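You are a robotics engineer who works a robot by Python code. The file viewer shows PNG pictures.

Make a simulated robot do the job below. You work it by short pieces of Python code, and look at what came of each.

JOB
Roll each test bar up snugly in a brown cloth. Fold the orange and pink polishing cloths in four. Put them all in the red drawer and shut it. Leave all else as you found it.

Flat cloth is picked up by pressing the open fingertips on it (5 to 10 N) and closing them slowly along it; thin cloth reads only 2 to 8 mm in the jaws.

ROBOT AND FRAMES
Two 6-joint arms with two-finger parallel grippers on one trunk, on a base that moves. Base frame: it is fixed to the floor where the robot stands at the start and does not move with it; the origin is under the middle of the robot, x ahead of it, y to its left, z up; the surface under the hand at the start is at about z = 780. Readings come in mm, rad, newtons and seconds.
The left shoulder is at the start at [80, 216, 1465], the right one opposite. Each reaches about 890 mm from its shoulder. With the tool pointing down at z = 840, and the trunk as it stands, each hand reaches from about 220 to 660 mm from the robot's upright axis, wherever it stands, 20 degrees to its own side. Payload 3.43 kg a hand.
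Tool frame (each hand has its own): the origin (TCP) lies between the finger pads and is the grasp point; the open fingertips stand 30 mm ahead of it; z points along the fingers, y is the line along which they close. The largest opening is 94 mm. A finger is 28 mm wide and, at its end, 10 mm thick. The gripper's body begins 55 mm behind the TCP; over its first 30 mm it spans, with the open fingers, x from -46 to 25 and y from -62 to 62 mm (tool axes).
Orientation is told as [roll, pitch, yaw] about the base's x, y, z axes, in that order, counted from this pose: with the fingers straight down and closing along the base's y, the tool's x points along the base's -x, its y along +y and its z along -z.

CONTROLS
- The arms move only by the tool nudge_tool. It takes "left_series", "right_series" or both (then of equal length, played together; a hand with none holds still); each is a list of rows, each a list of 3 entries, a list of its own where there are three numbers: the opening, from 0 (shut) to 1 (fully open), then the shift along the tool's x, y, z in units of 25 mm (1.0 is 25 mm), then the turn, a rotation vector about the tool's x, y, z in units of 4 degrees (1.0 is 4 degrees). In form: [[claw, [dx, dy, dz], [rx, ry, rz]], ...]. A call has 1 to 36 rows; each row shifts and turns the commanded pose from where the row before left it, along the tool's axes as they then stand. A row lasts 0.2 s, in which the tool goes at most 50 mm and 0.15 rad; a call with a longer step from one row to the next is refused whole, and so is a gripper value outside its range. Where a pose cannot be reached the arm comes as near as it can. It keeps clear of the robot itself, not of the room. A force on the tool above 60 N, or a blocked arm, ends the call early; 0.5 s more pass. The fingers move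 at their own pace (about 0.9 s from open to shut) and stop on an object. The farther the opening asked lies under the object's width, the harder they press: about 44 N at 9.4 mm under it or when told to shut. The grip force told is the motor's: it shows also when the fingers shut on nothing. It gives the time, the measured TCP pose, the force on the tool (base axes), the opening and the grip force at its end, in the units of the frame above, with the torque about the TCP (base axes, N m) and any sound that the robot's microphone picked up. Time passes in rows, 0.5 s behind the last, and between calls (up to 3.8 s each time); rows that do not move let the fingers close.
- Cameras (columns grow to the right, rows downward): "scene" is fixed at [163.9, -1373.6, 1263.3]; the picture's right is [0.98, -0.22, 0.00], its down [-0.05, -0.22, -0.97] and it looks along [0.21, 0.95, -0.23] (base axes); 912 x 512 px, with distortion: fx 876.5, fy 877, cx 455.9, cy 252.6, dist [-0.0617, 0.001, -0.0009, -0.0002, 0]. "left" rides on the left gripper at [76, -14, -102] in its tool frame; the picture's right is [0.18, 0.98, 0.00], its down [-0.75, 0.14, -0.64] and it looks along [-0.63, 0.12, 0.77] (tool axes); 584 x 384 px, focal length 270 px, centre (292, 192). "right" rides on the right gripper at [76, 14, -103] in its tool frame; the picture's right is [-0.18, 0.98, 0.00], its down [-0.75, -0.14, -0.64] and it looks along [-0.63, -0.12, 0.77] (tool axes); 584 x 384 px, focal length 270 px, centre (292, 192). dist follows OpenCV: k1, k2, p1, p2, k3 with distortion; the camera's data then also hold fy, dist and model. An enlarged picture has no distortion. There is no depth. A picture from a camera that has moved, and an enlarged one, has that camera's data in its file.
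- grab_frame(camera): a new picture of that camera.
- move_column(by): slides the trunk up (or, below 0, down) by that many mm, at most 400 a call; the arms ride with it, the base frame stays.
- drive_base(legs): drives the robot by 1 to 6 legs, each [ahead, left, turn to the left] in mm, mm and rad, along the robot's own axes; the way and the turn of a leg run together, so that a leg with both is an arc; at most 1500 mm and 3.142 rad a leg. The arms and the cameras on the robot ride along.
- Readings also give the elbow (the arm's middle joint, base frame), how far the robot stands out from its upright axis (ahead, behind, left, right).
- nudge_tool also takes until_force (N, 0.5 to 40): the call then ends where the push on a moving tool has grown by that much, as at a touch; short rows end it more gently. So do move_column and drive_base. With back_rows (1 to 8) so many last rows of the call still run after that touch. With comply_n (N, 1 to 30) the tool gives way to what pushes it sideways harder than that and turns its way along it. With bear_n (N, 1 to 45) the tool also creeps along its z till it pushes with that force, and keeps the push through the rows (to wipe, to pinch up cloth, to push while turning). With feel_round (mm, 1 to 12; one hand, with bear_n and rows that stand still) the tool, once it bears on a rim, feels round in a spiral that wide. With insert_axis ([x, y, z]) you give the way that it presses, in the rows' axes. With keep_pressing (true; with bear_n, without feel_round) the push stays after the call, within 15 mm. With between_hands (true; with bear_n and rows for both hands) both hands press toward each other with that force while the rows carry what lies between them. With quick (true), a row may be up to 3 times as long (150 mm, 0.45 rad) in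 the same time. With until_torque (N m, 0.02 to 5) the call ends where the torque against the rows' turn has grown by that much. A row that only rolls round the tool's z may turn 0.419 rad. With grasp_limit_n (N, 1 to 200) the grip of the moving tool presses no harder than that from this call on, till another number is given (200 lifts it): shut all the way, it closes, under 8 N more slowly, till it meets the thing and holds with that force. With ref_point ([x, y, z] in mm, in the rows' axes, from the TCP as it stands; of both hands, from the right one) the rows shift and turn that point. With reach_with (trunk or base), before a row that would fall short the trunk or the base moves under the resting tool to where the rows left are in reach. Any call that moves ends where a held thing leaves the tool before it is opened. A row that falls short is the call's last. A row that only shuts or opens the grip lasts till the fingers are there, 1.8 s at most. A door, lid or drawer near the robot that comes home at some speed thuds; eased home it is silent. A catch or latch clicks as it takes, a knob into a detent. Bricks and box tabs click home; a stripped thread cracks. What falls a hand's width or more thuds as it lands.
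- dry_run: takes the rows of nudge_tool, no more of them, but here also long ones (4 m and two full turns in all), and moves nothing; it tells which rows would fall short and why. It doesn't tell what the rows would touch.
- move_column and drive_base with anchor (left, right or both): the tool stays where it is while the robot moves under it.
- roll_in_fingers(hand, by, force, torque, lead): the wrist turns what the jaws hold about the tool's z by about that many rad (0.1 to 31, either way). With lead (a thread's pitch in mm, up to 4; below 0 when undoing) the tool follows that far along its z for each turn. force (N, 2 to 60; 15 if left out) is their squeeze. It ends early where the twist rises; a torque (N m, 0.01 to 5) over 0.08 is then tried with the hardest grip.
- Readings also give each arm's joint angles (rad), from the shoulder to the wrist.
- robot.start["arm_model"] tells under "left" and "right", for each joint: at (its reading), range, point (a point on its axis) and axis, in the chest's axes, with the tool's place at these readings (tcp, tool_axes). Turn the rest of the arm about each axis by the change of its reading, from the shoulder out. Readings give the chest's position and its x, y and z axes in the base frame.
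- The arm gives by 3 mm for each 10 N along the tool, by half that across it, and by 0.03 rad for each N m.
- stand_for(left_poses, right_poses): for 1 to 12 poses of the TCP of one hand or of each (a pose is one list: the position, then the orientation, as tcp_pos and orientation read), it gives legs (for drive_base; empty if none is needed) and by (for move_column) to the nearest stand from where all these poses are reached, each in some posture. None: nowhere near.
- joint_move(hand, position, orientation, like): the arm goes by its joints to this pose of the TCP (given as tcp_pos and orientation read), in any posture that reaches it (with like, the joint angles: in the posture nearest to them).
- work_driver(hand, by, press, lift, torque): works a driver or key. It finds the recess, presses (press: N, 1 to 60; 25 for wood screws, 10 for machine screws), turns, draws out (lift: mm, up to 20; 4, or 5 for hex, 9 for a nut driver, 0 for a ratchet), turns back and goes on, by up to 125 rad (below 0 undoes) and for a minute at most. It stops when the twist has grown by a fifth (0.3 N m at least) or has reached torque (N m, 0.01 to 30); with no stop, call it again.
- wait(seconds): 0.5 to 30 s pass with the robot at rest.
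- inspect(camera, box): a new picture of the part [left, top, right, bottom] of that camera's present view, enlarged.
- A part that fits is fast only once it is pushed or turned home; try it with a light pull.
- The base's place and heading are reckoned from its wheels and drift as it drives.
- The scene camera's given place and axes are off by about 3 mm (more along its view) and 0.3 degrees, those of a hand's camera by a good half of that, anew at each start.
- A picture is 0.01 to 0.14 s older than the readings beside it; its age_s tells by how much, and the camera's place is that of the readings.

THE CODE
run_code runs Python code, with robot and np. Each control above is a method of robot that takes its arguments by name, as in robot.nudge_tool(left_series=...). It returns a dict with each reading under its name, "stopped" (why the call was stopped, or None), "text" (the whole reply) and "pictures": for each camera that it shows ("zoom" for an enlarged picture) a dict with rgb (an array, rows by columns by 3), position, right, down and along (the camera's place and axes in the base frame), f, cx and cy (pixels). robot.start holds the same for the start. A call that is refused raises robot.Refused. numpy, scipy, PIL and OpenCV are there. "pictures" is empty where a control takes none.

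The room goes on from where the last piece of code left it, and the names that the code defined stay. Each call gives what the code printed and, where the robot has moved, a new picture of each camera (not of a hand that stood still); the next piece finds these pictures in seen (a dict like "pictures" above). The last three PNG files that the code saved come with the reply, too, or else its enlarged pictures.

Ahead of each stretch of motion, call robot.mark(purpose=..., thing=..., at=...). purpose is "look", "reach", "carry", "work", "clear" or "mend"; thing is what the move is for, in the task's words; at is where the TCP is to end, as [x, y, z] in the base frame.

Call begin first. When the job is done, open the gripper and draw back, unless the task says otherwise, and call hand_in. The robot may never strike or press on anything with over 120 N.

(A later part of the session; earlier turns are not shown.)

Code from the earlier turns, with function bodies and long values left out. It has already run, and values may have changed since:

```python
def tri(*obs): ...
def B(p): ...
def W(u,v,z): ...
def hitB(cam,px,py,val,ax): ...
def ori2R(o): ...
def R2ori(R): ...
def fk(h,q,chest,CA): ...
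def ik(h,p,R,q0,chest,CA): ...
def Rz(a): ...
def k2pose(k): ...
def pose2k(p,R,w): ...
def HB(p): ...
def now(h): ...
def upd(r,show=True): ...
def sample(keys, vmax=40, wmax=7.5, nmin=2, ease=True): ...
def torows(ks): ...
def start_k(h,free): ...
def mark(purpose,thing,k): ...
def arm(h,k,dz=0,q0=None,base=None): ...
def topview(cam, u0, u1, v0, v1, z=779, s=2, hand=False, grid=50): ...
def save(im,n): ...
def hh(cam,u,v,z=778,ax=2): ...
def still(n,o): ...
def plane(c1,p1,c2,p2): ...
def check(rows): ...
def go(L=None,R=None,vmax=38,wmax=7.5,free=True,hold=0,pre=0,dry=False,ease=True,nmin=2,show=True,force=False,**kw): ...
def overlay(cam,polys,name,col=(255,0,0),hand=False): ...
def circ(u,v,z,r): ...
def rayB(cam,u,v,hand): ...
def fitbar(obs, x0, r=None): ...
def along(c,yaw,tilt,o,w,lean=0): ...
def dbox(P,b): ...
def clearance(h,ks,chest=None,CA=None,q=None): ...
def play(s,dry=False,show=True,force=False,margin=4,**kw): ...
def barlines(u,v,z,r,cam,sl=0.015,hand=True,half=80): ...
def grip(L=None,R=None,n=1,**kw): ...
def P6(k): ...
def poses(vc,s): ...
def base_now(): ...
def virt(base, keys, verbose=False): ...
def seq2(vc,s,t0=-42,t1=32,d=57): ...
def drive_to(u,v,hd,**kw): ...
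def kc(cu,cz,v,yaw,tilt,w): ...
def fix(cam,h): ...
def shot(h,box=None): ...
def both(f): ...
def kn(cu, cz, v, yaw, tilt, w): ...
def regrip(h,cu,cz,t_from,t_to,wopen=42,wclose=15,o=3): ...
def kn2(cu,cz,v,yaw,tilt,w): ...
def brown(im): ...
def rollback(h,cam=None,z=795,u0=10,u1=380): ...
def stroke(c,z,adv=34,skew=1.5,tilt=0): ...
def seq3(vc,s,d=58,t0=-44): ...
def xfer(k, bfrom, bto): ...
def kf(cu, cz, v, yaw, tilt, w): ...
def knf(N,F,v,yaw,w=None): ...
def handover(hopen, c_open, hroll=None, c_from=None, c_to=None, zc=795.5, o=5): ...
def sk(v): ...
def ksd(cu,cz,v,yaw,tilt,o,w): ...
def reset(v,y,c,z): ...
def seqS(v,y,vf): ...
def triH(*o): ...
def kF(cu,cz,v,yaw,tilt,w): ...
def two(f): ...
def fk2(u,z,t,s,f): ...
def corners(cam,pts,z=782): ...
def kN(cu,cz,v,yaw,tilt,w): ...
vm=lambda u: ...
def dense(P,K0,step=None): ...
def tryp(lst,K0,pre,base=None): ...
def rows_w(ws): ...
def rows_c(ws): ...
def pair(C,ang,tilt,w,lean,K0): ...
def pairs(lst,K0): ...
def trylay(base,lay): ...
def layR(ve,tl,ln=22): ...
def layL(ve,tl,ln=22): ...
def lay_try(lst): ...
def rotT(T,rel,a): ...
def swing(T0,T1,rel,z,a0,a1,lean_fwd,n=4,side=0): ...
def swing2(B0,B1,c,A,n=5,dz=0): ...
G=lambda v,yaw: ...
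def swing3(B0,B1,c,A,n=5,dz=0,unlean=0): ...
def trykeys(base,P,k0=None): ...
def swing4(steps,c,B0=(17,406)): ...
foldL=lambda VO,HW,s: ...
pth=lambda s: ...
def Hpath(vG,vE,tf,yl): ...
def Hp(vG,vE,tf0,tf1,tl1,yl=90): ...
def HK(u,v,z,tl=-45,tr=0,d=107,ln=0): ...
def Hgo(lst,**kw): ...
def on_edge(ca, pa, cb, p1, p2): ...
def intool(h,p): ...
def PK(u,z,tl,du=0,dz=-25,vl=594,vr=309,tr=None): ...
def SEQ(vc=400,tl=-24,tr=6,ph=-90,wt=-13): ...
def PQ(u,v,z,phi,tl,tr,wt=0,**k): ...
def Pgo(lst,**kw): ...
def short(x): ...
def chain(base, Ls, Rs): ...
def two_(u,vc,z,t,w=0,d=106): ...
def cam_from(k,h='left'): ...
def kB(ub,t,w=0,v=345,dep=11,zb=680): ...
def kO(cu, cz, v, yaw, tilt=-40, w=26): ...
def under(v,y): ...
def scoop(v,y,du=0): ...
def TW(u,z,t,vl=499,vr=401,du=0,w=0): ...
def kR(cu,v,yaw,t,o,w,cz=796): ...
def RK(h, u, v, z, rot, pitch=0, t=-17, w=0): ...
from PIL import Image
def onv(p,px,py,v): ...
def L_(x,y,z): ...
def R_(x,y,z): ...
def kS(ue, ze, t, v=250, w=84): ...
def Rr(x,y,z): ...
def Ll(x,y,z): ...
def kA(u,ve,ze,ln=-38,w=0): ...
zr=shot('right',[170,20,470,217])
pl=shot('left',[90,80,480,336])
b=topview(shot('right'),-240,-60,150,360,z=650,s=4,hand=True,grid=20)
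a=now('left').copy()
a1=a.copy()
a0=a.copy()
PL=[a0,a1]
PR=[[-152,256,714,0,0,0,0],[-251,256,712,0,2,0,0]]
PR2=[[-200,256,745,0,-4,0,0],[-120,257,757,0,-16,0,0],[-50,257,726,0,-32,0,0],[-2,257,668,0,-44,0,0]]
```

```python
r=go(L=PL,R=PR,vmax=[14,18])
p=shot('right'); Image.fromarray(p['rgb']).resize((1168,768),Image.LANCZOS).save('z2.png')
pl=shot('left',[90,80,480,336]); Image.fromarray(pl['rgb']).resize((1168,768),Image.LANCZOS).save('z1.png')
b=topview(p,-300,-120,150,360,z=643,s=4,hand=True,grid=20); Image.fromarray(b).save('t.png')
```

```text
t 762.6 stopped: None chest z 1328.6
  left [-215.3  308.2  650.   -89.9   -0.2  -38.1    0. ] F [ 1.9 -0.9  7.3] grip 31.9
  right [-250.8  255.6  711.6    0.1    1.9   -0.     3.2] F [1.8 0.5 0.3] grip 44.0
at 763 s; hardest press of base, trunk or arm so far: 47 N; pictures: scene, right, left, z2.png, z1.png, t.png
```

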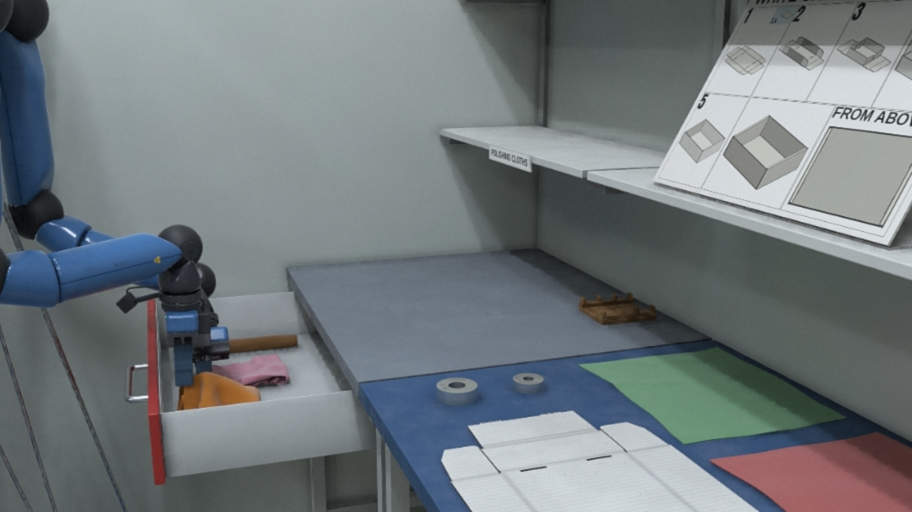

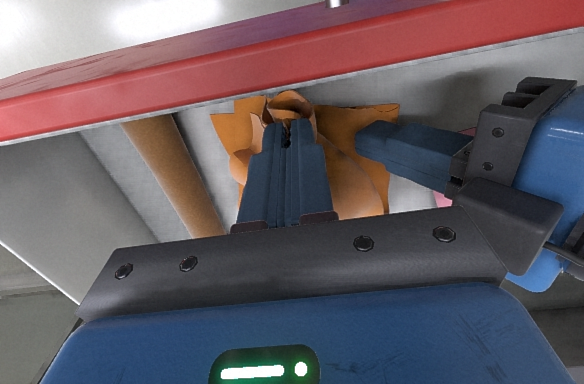

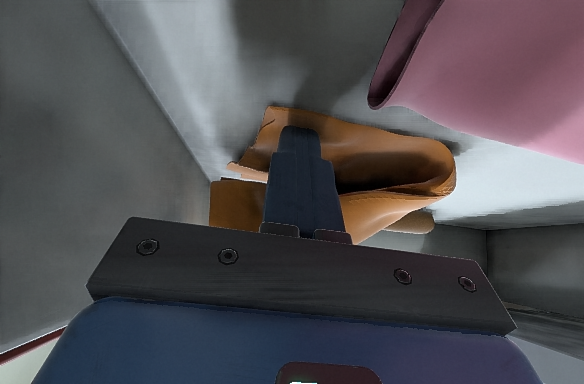

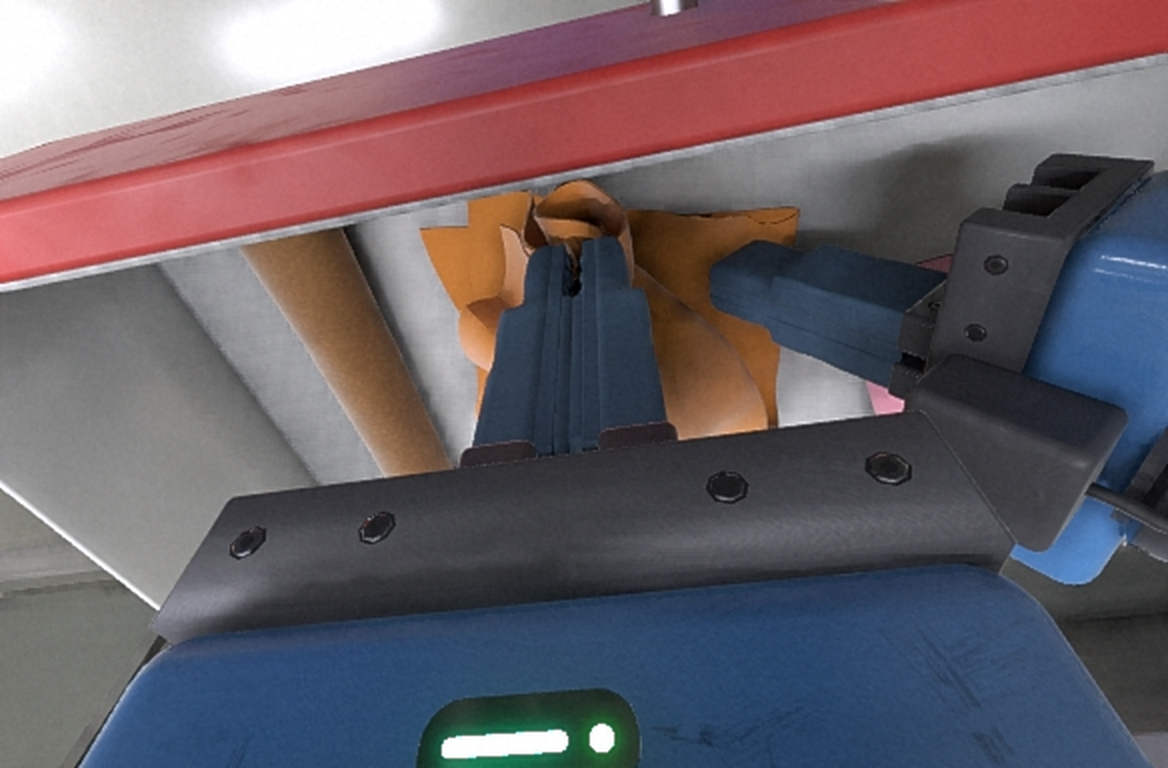

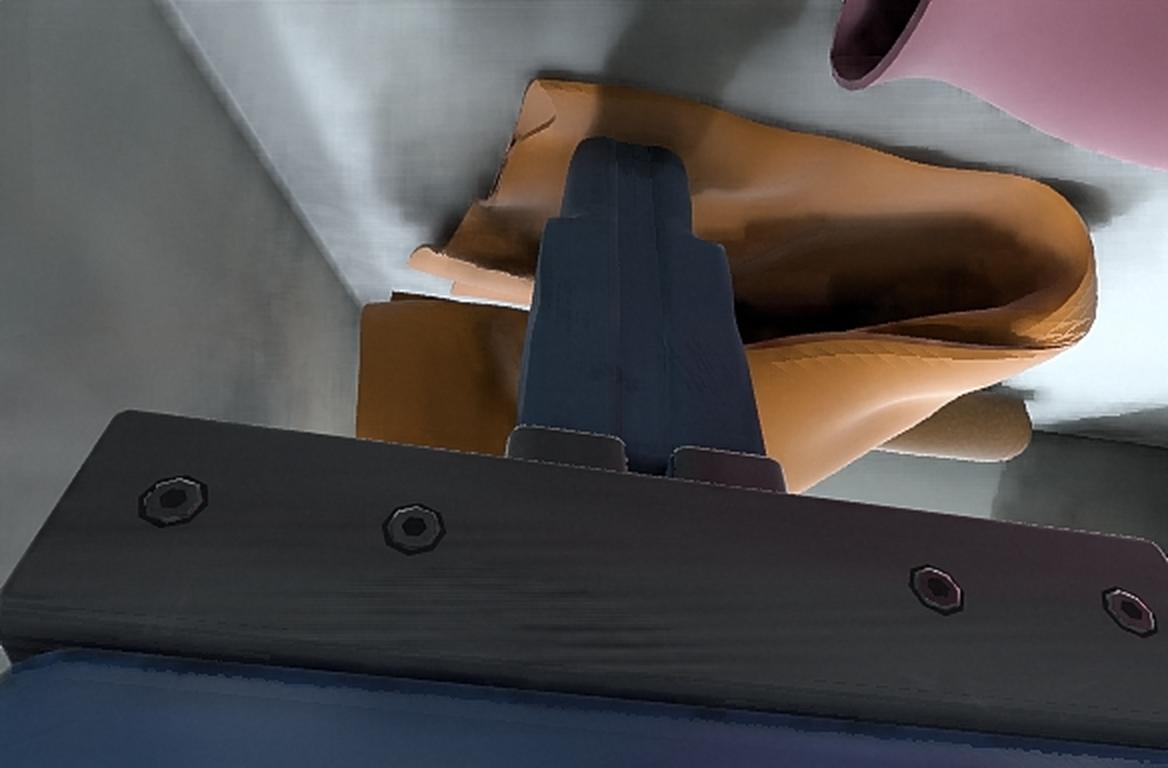

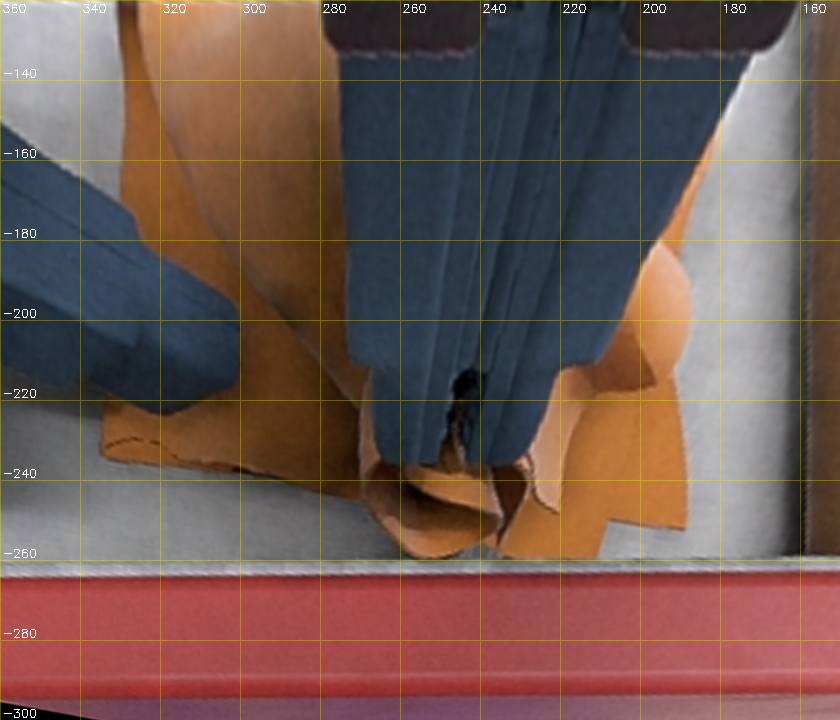

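```python
PR2=[[-205,256,745,0,-4,0,0],[-125,257,757,0,-16,0,0],[-55,257,726,0,-32,0,0],[-10,257,670,0,-44,0,0]]
r=go(R=PR2,vmax=26)
p=shot('right'); Image.fromarray(p['rgb']).resize((1168,768),Image.LANCZOS).save('z2.png')
pl=shot('left'); Image.fromarray(pl['rgb']).resize((1168,768),Image.LANCZOS).save('z1.png')
```

```text
t 765.4 stopped: None chest z 1328.5
  left [-213.5  307.9  650.2  -90.1   -0.4  -38.2    0. ] F [ 4.6 -1.   5.5] grip 32.2
  right [-11.3 257.7 668.9   0.3 -43.4   0.1   3.2] F [-6.1  2.   1.7] grip 44.5
at 765 s; hardest press of base, trunk or arm so far: 47 N; pictures: scene, right, z2.png, z1.png
```

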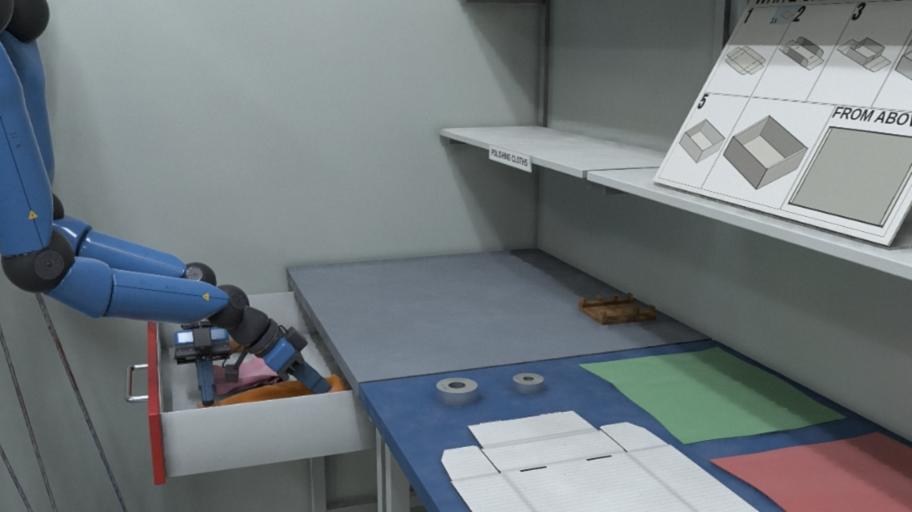

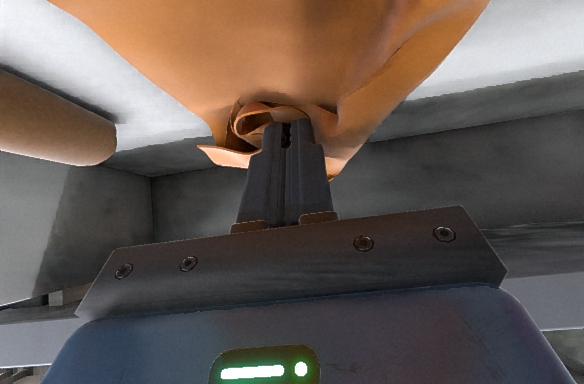

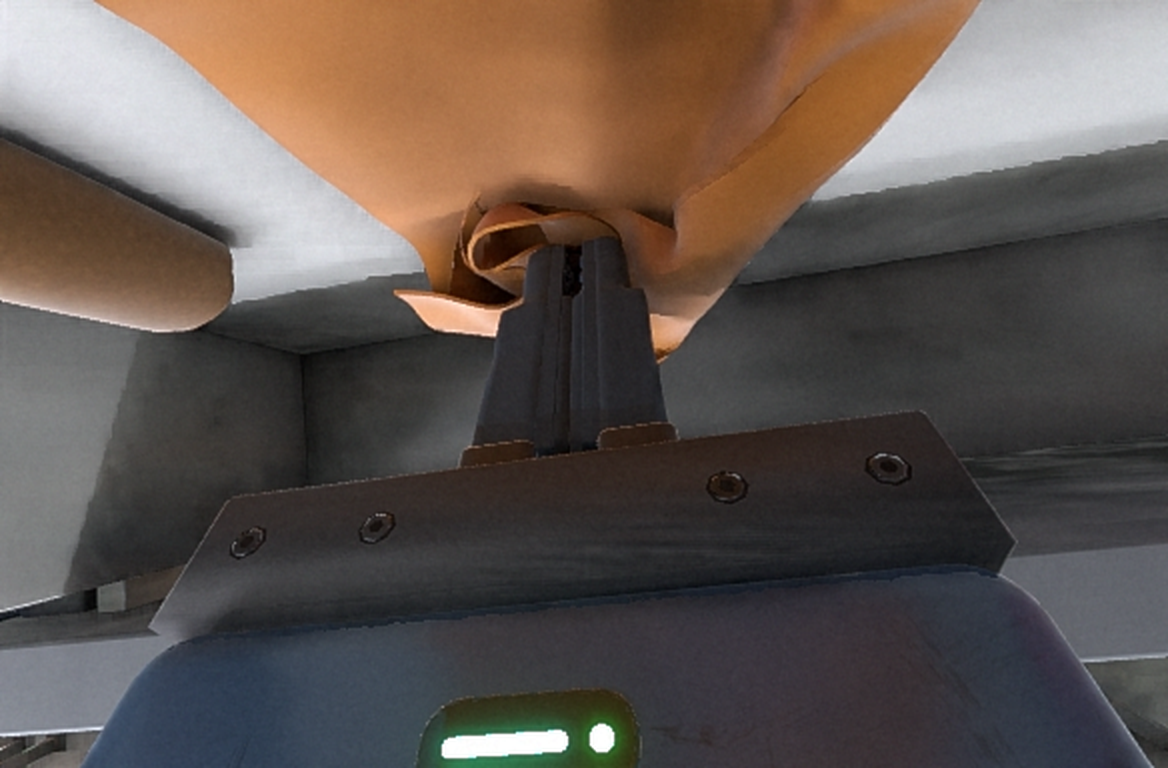

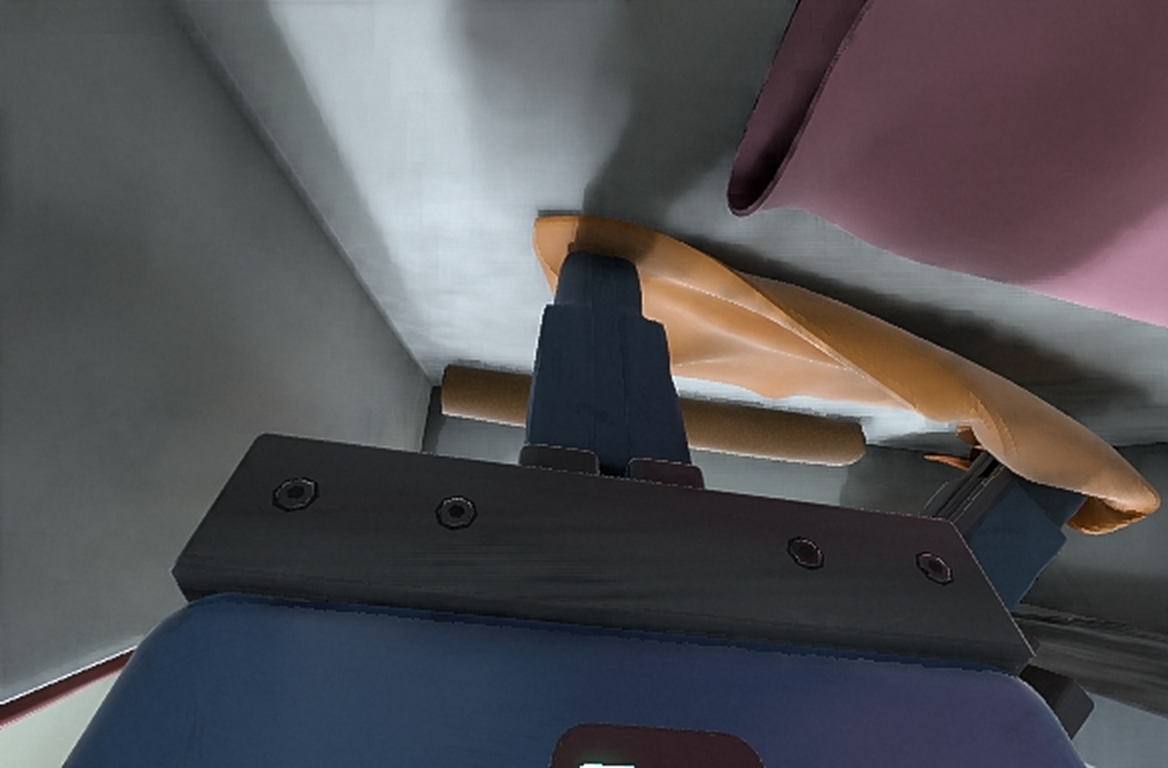

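```python
r=go(R=[[-15,256,667,0,-44,0,18],[-12,254,663,0,-44,0,50],[-2,252,660,0,-44,0,88]],vmax=[2.5,3,4],hold=1)
p=shot('right'); Image.fromarray(p['rgb']).resize((1168,768),Image.LANCZOS).save('z2.png')
pl=shot('left'); Image.fromarray(pl['rgb']).resize((1168,768),Image.LANCZOS).save('z1.png')
```

```text
t 767.4 stopped: None chest z 1328.5
  left [-214.8  308.2  650.1  -90.    -0.2  -38.2    0. ] F [ 3.4 -0.3  7.3] grip 31.8
  right [ -0.5 251.1 660.9  -0.4 -44.5  -0.1  87.9] F [-2.3  0.1  1.2] grip 0.0
at 767 s; hardest press of base, trunk or arm so far: 47 N; pictures: scene, right, z2.png, z1.png
```

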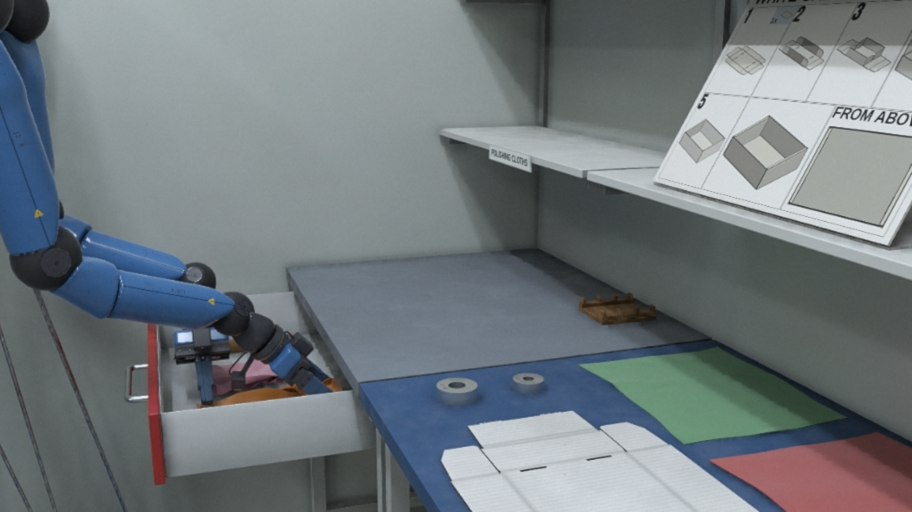

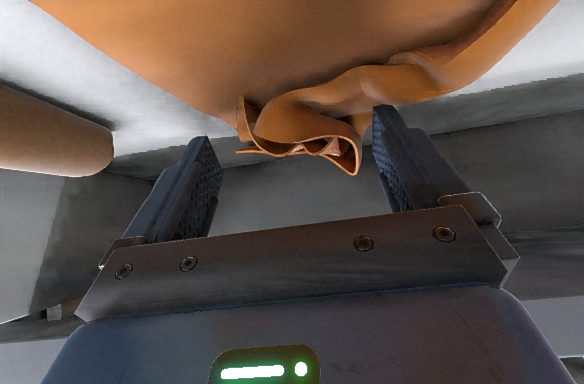

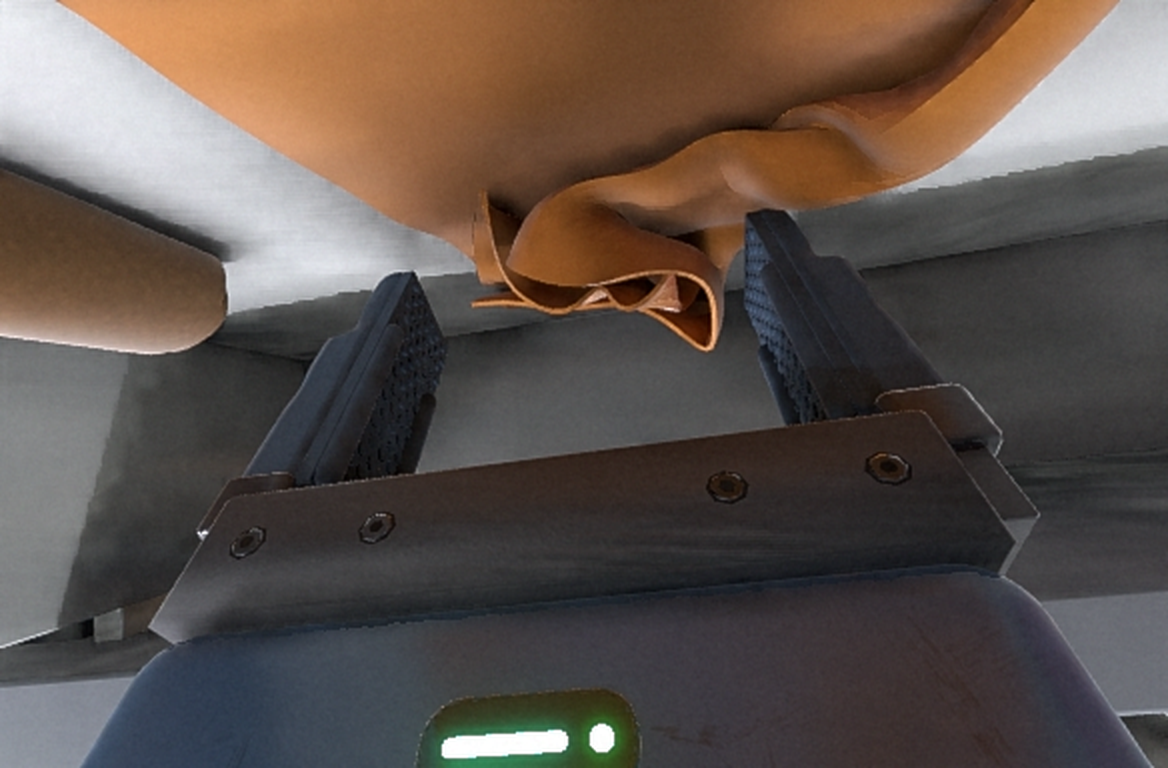

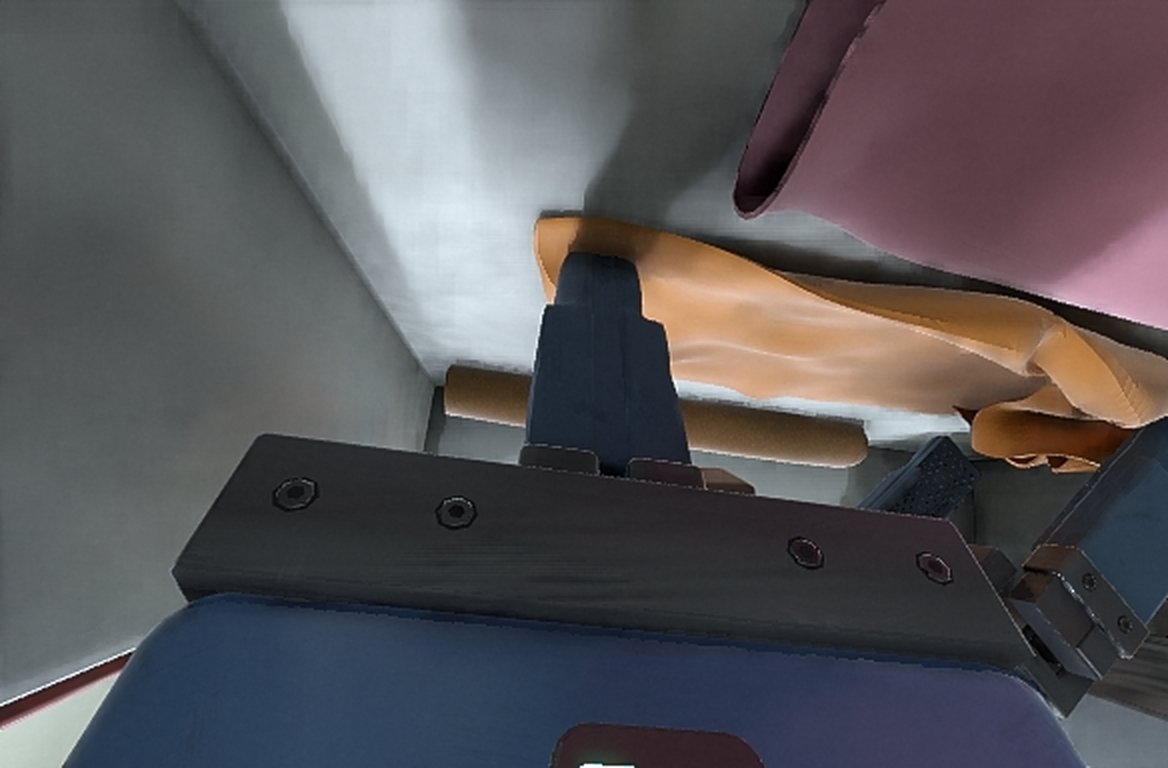

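```python
r=go(R=[[-25,251,688,0,-42,0,88],[-72,250,716,0,-22,0,60]],vmax=[16,24])
p=shot('right'); Image.fromarray(p['rgb']).resize((1168,768),Image.LANCZOS).save('z2.png')
pl=shot('left',[250,90,584,310]); Image.fromarray(pl['rgb']).resize((1168,768),Image.LANCZOS).save('z1.png')
b=topview(p,-200,70,140,380,z=645,s=3,hand=True,grid=20); Image.fromarray(b).save('t.png')
```

```text
t 769.3 stopped: None chest z 1328.5
  left [-215.   308.2  650.1  -89.9   -0.2  -38.2    0. ] F [ 3.3 -0.2  6.8] grip 31.4
  right [-72.8 249.7 716.2  -0.3 -22.1  -0.2  59.9] F [-0.2  1.2  1.6] grip 0.0
at 769 s; hardest press of base, trunk or arm so far: 47 N; pictures: scene, right, z2.png, z1.png, t.png
```

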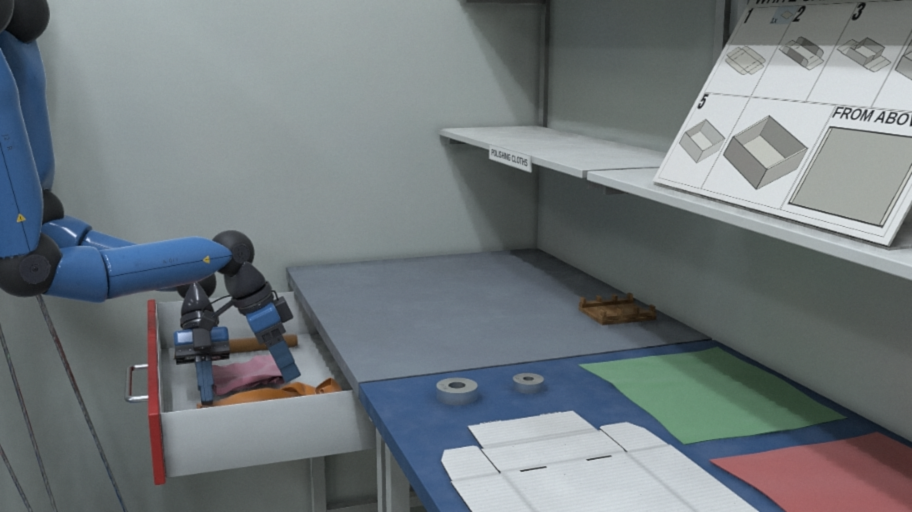

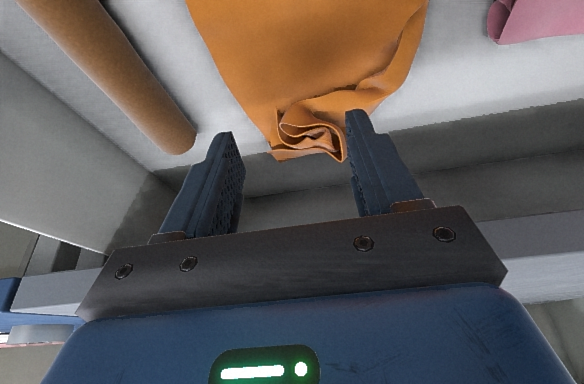

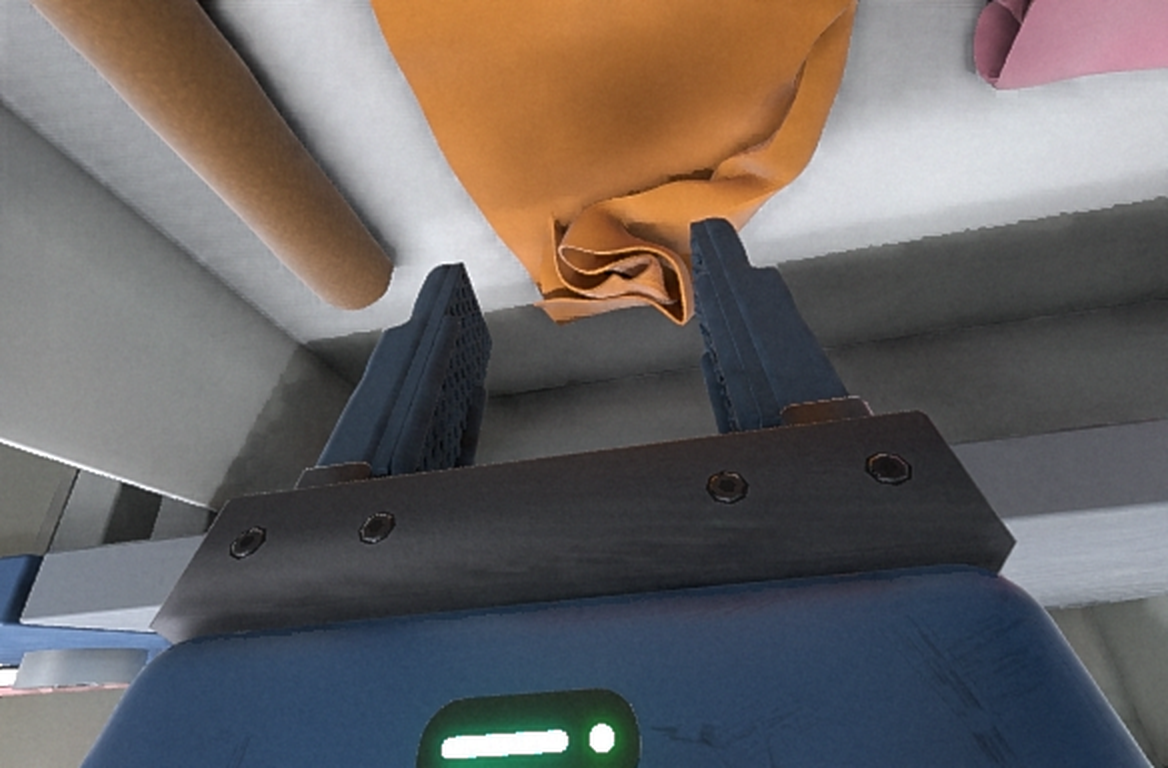

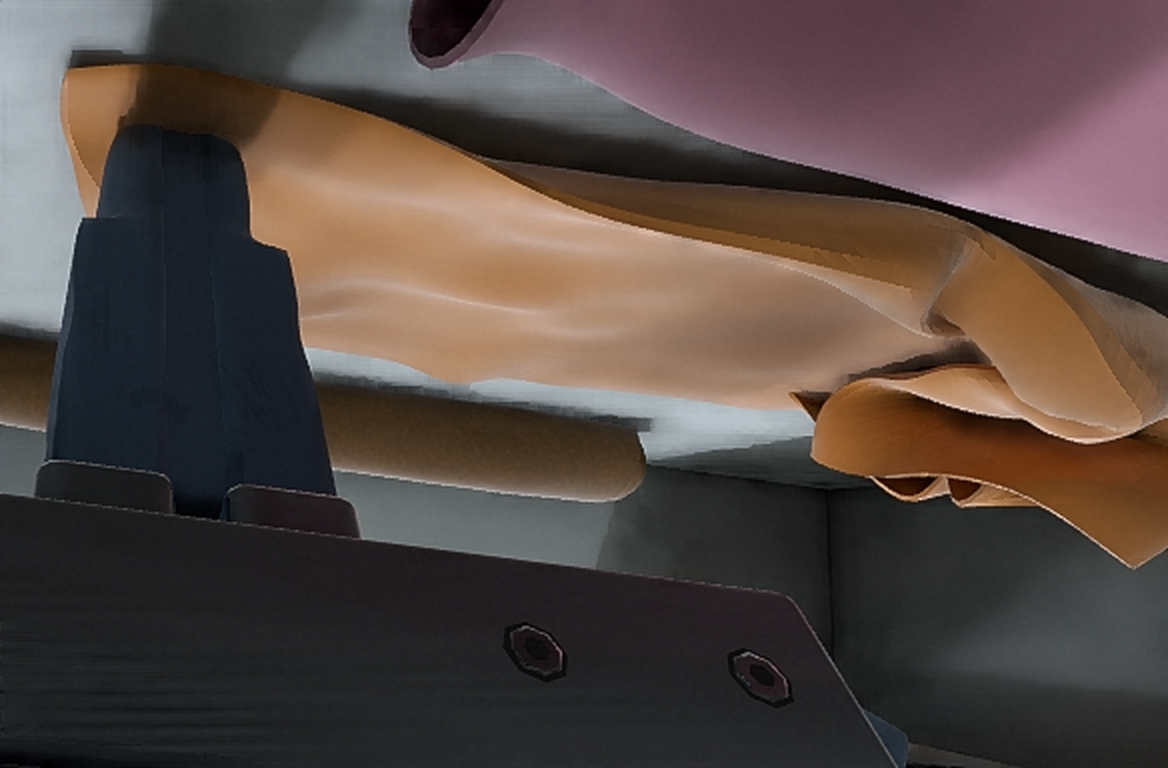

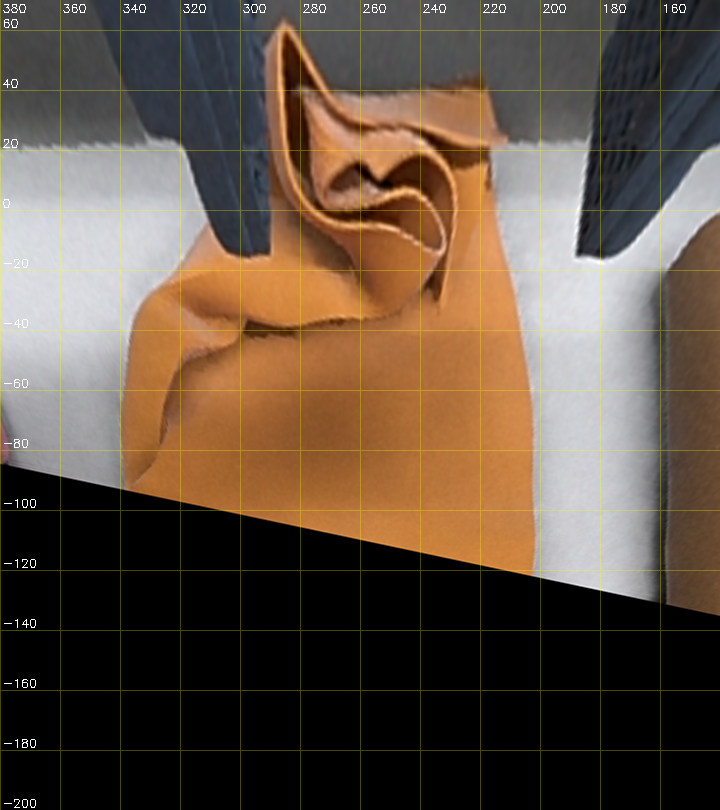

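```python
PL=[[-212,322,672,-90,0,-36,10],[-170,350,700,-90,0,-22,35],[-115,330,700,-90,0,-7,42],[-88,316,682,-90,0,0,42]]
PR=[[-100,235,722,22,-15,0,52],[-120,212,720,55,-6,0,44],[-108,208,700,82,0,0,42],[-88,214,682,90,0,0,42]]
mark('mend','orange polishing cloth',[-88,214,642,90,0,0,42])
s=go(L=PL,R=PR,vmax=26,dry=True)
r=go(L=PL,R=PR,vmax=26)
pR=shot('right'); pL=shot('left')
Image.fromarray(np.hstack([pL['rgb'],pR['rgb']])).resize((1752,576),Image.LANCZOS).save('z1.png')
a=topview(pL,-290,70,150,380,z=643,s=2.5,hand=True,grid=20); b=topview(pR,-290,70,150,380,z=643,s=2.5,hand=True,grid=20); Image.fromarray(np.hstack([a,b])).save('t.png')
```

```text
left clearance [(13.8, ('body', 'panel'), 0), (19.0, ('body', 'bench'), 14), (35.2, ('wrist', 'panel'), 0)] ikerr 0.0 q_end [-0.52, 0.35, 0.0, 1.07, 0.0, -1.42, -1.05]
right clearance [(19.0, ('body', 'bench'), 14), (49.2, ('wrist', 'bench'), 14), (72.6, ('cam', 'sideR'), 14)] ikerr 0.0 q_end [-0.24, 0.19, 0.0, 1.3, -0.0, -1.49, -1.33]
rows 15 reach ok
t 772.8 stopped: None chest z 1328.5
  left [-88.6 314.8 679.9 -90.1  -0.1   0.2  42. ] F [-1.9  0.7 -0.8] grip 0.1
  right [-87.1 214.1 681.2  90.3   0.2  -0.1  41.9] F [-0.9 -0.3 -0.9] grip 0.1
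at 773 s; hardest press of base, trunk or arm so far: 47 N; pictures: scene, right, left, z1.png, t.png
```

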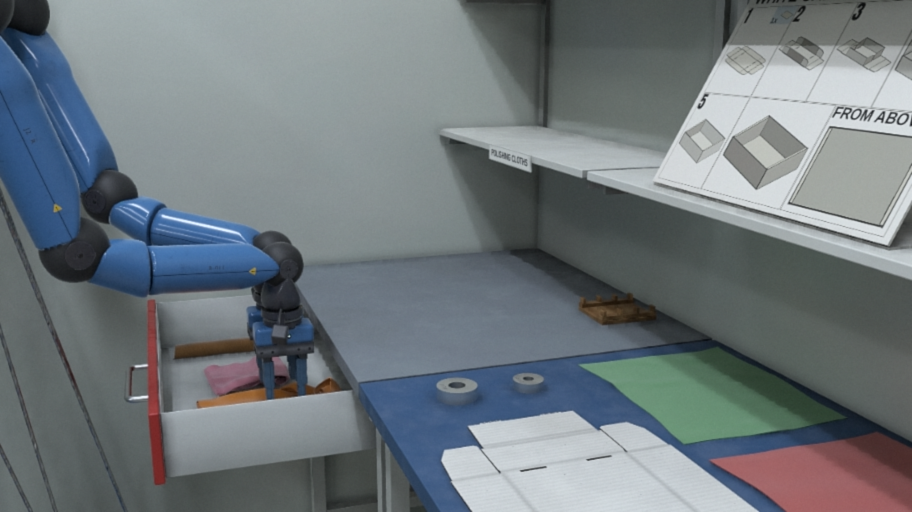

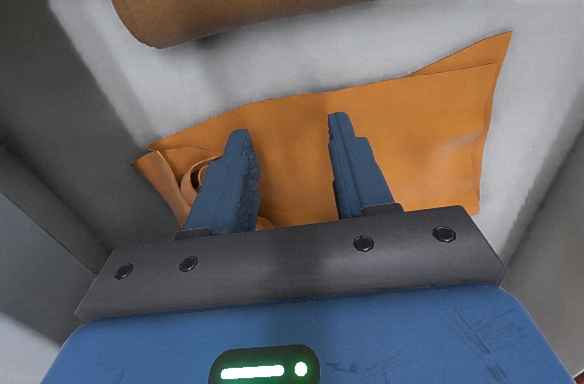

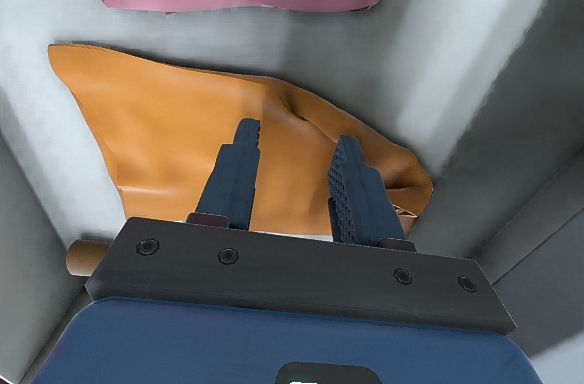

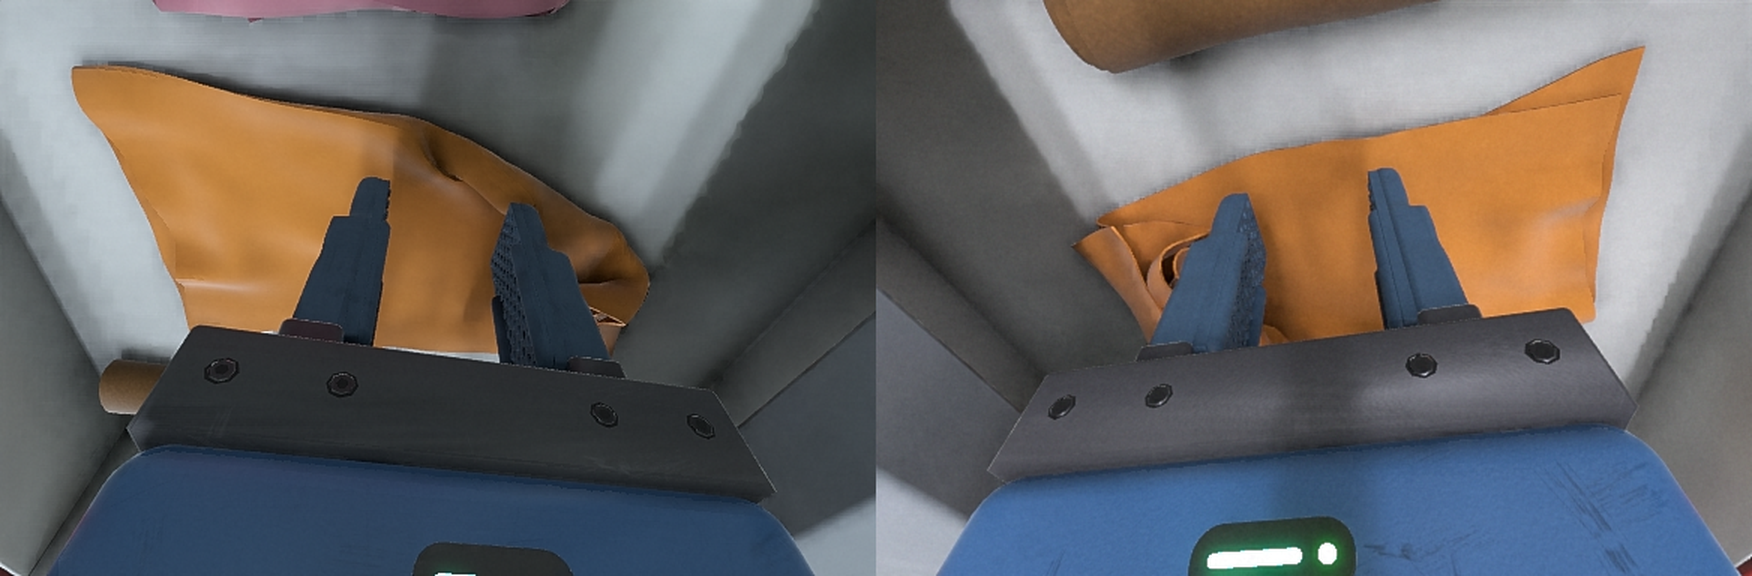

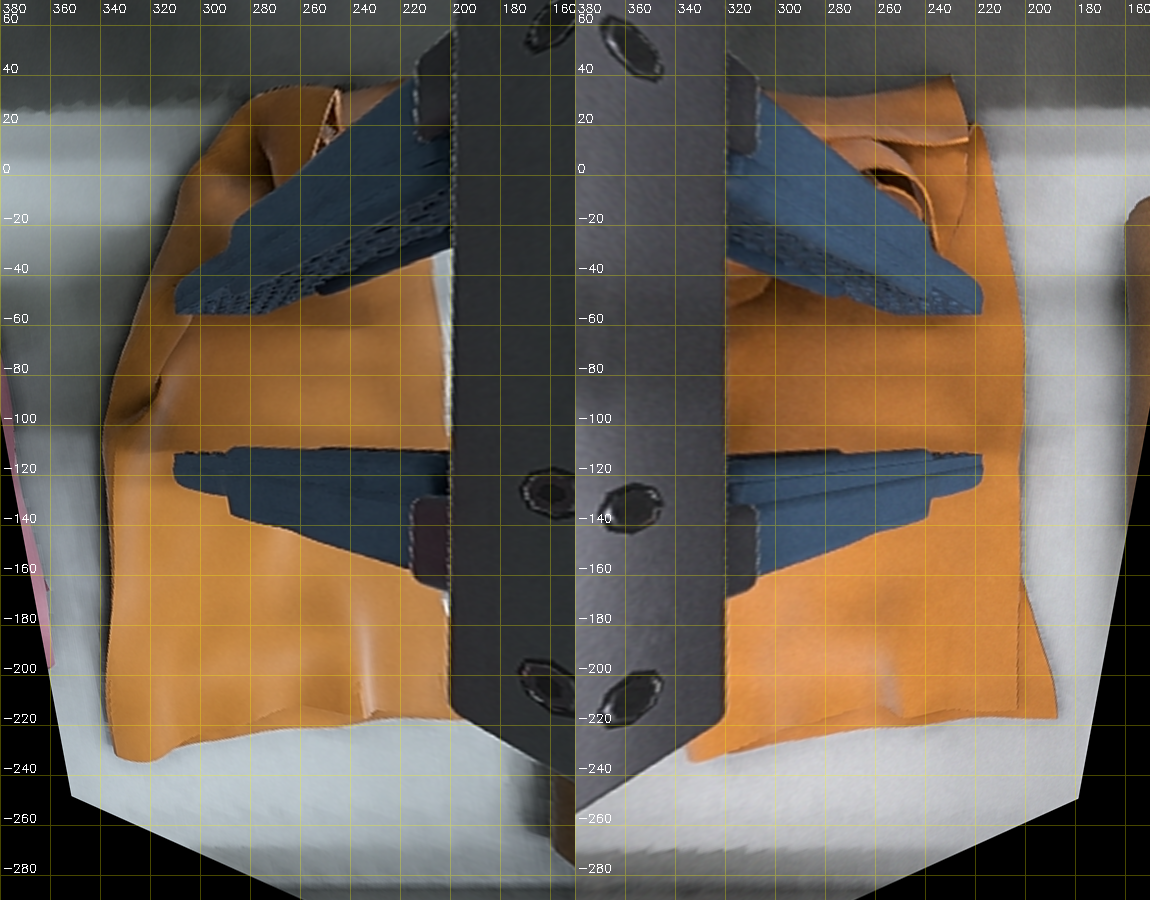

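```python
PL=[[-87,297,672,-90,0,-12,42],[-87,294,650.5,-90,0,-14,42],[-87,308,648.5,-90,0,-6,42],[-87,317,645.5,-90,0,0,42]]
PR=[[-77,215,668,90,0,0,42],[-74.5,216,642.5,90,0,0,42],[-74.5,216,642.5,90,0,0,42],[-74.5,216,642.5,90,0,0,42]]
s=go(L=PL,R=PR,vmax=[14,10,7,7],dry=True)
r=go(L=PL,R=PR,vmax=[14,10,7,7])
pR=shot('right'); pL=shot('left')
Image.fromarray(np.hstack([pL['rgb'],pR['rgb']])).resize((1752,576),Image.LANCZOS).save('z1.png')
a=topview(pL,-290,70,150,380,z=643,s=2.5,hand=True,grid=20); b=topview(pR,-290,70,150,380,z=643,s=2.5,hand=True,grid=20); Image.fromarray(np.hstack([a,b])).save('t.png')
```

```text
left clearance [(18.0, ('body', 'bench'), 8), (38.2, ('wrist', 'bench'), 8), (72.0, ('cam', 'bench'), 5)] ikerr 0.0 q_end [-0.52, 0.4, 0.0, 0.87, 0.0, -1.27, -1.06]
right clearance [(5.5, ('body', 'bench'), 8), (25.5, ('wrist', 'bench'), 5), (46.2, ('cam', 'sideR'), 5)] ikerr 0.0 q_end [-0.23, 0.27, 0.0, 1.06, -0.0, -1.33, -1.34]
rows 9 reach ok
t 774.8 stopped: None chest z 1328.5
  left [-87.  317.2 644.9 -90.1   0.2  -0.3  42. ] F [-1.6 -0.3 -1.2] grip 0.1
  right [-74.2 216.  642.9  90.2   0.2  -0.   41.9] F [-0.5  0.3  2.1] grip 0.1
at 775 s; hardest press of base, trunk or arm so far: 47 N; pictures: scene, right, left, z1.png, t.png
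```

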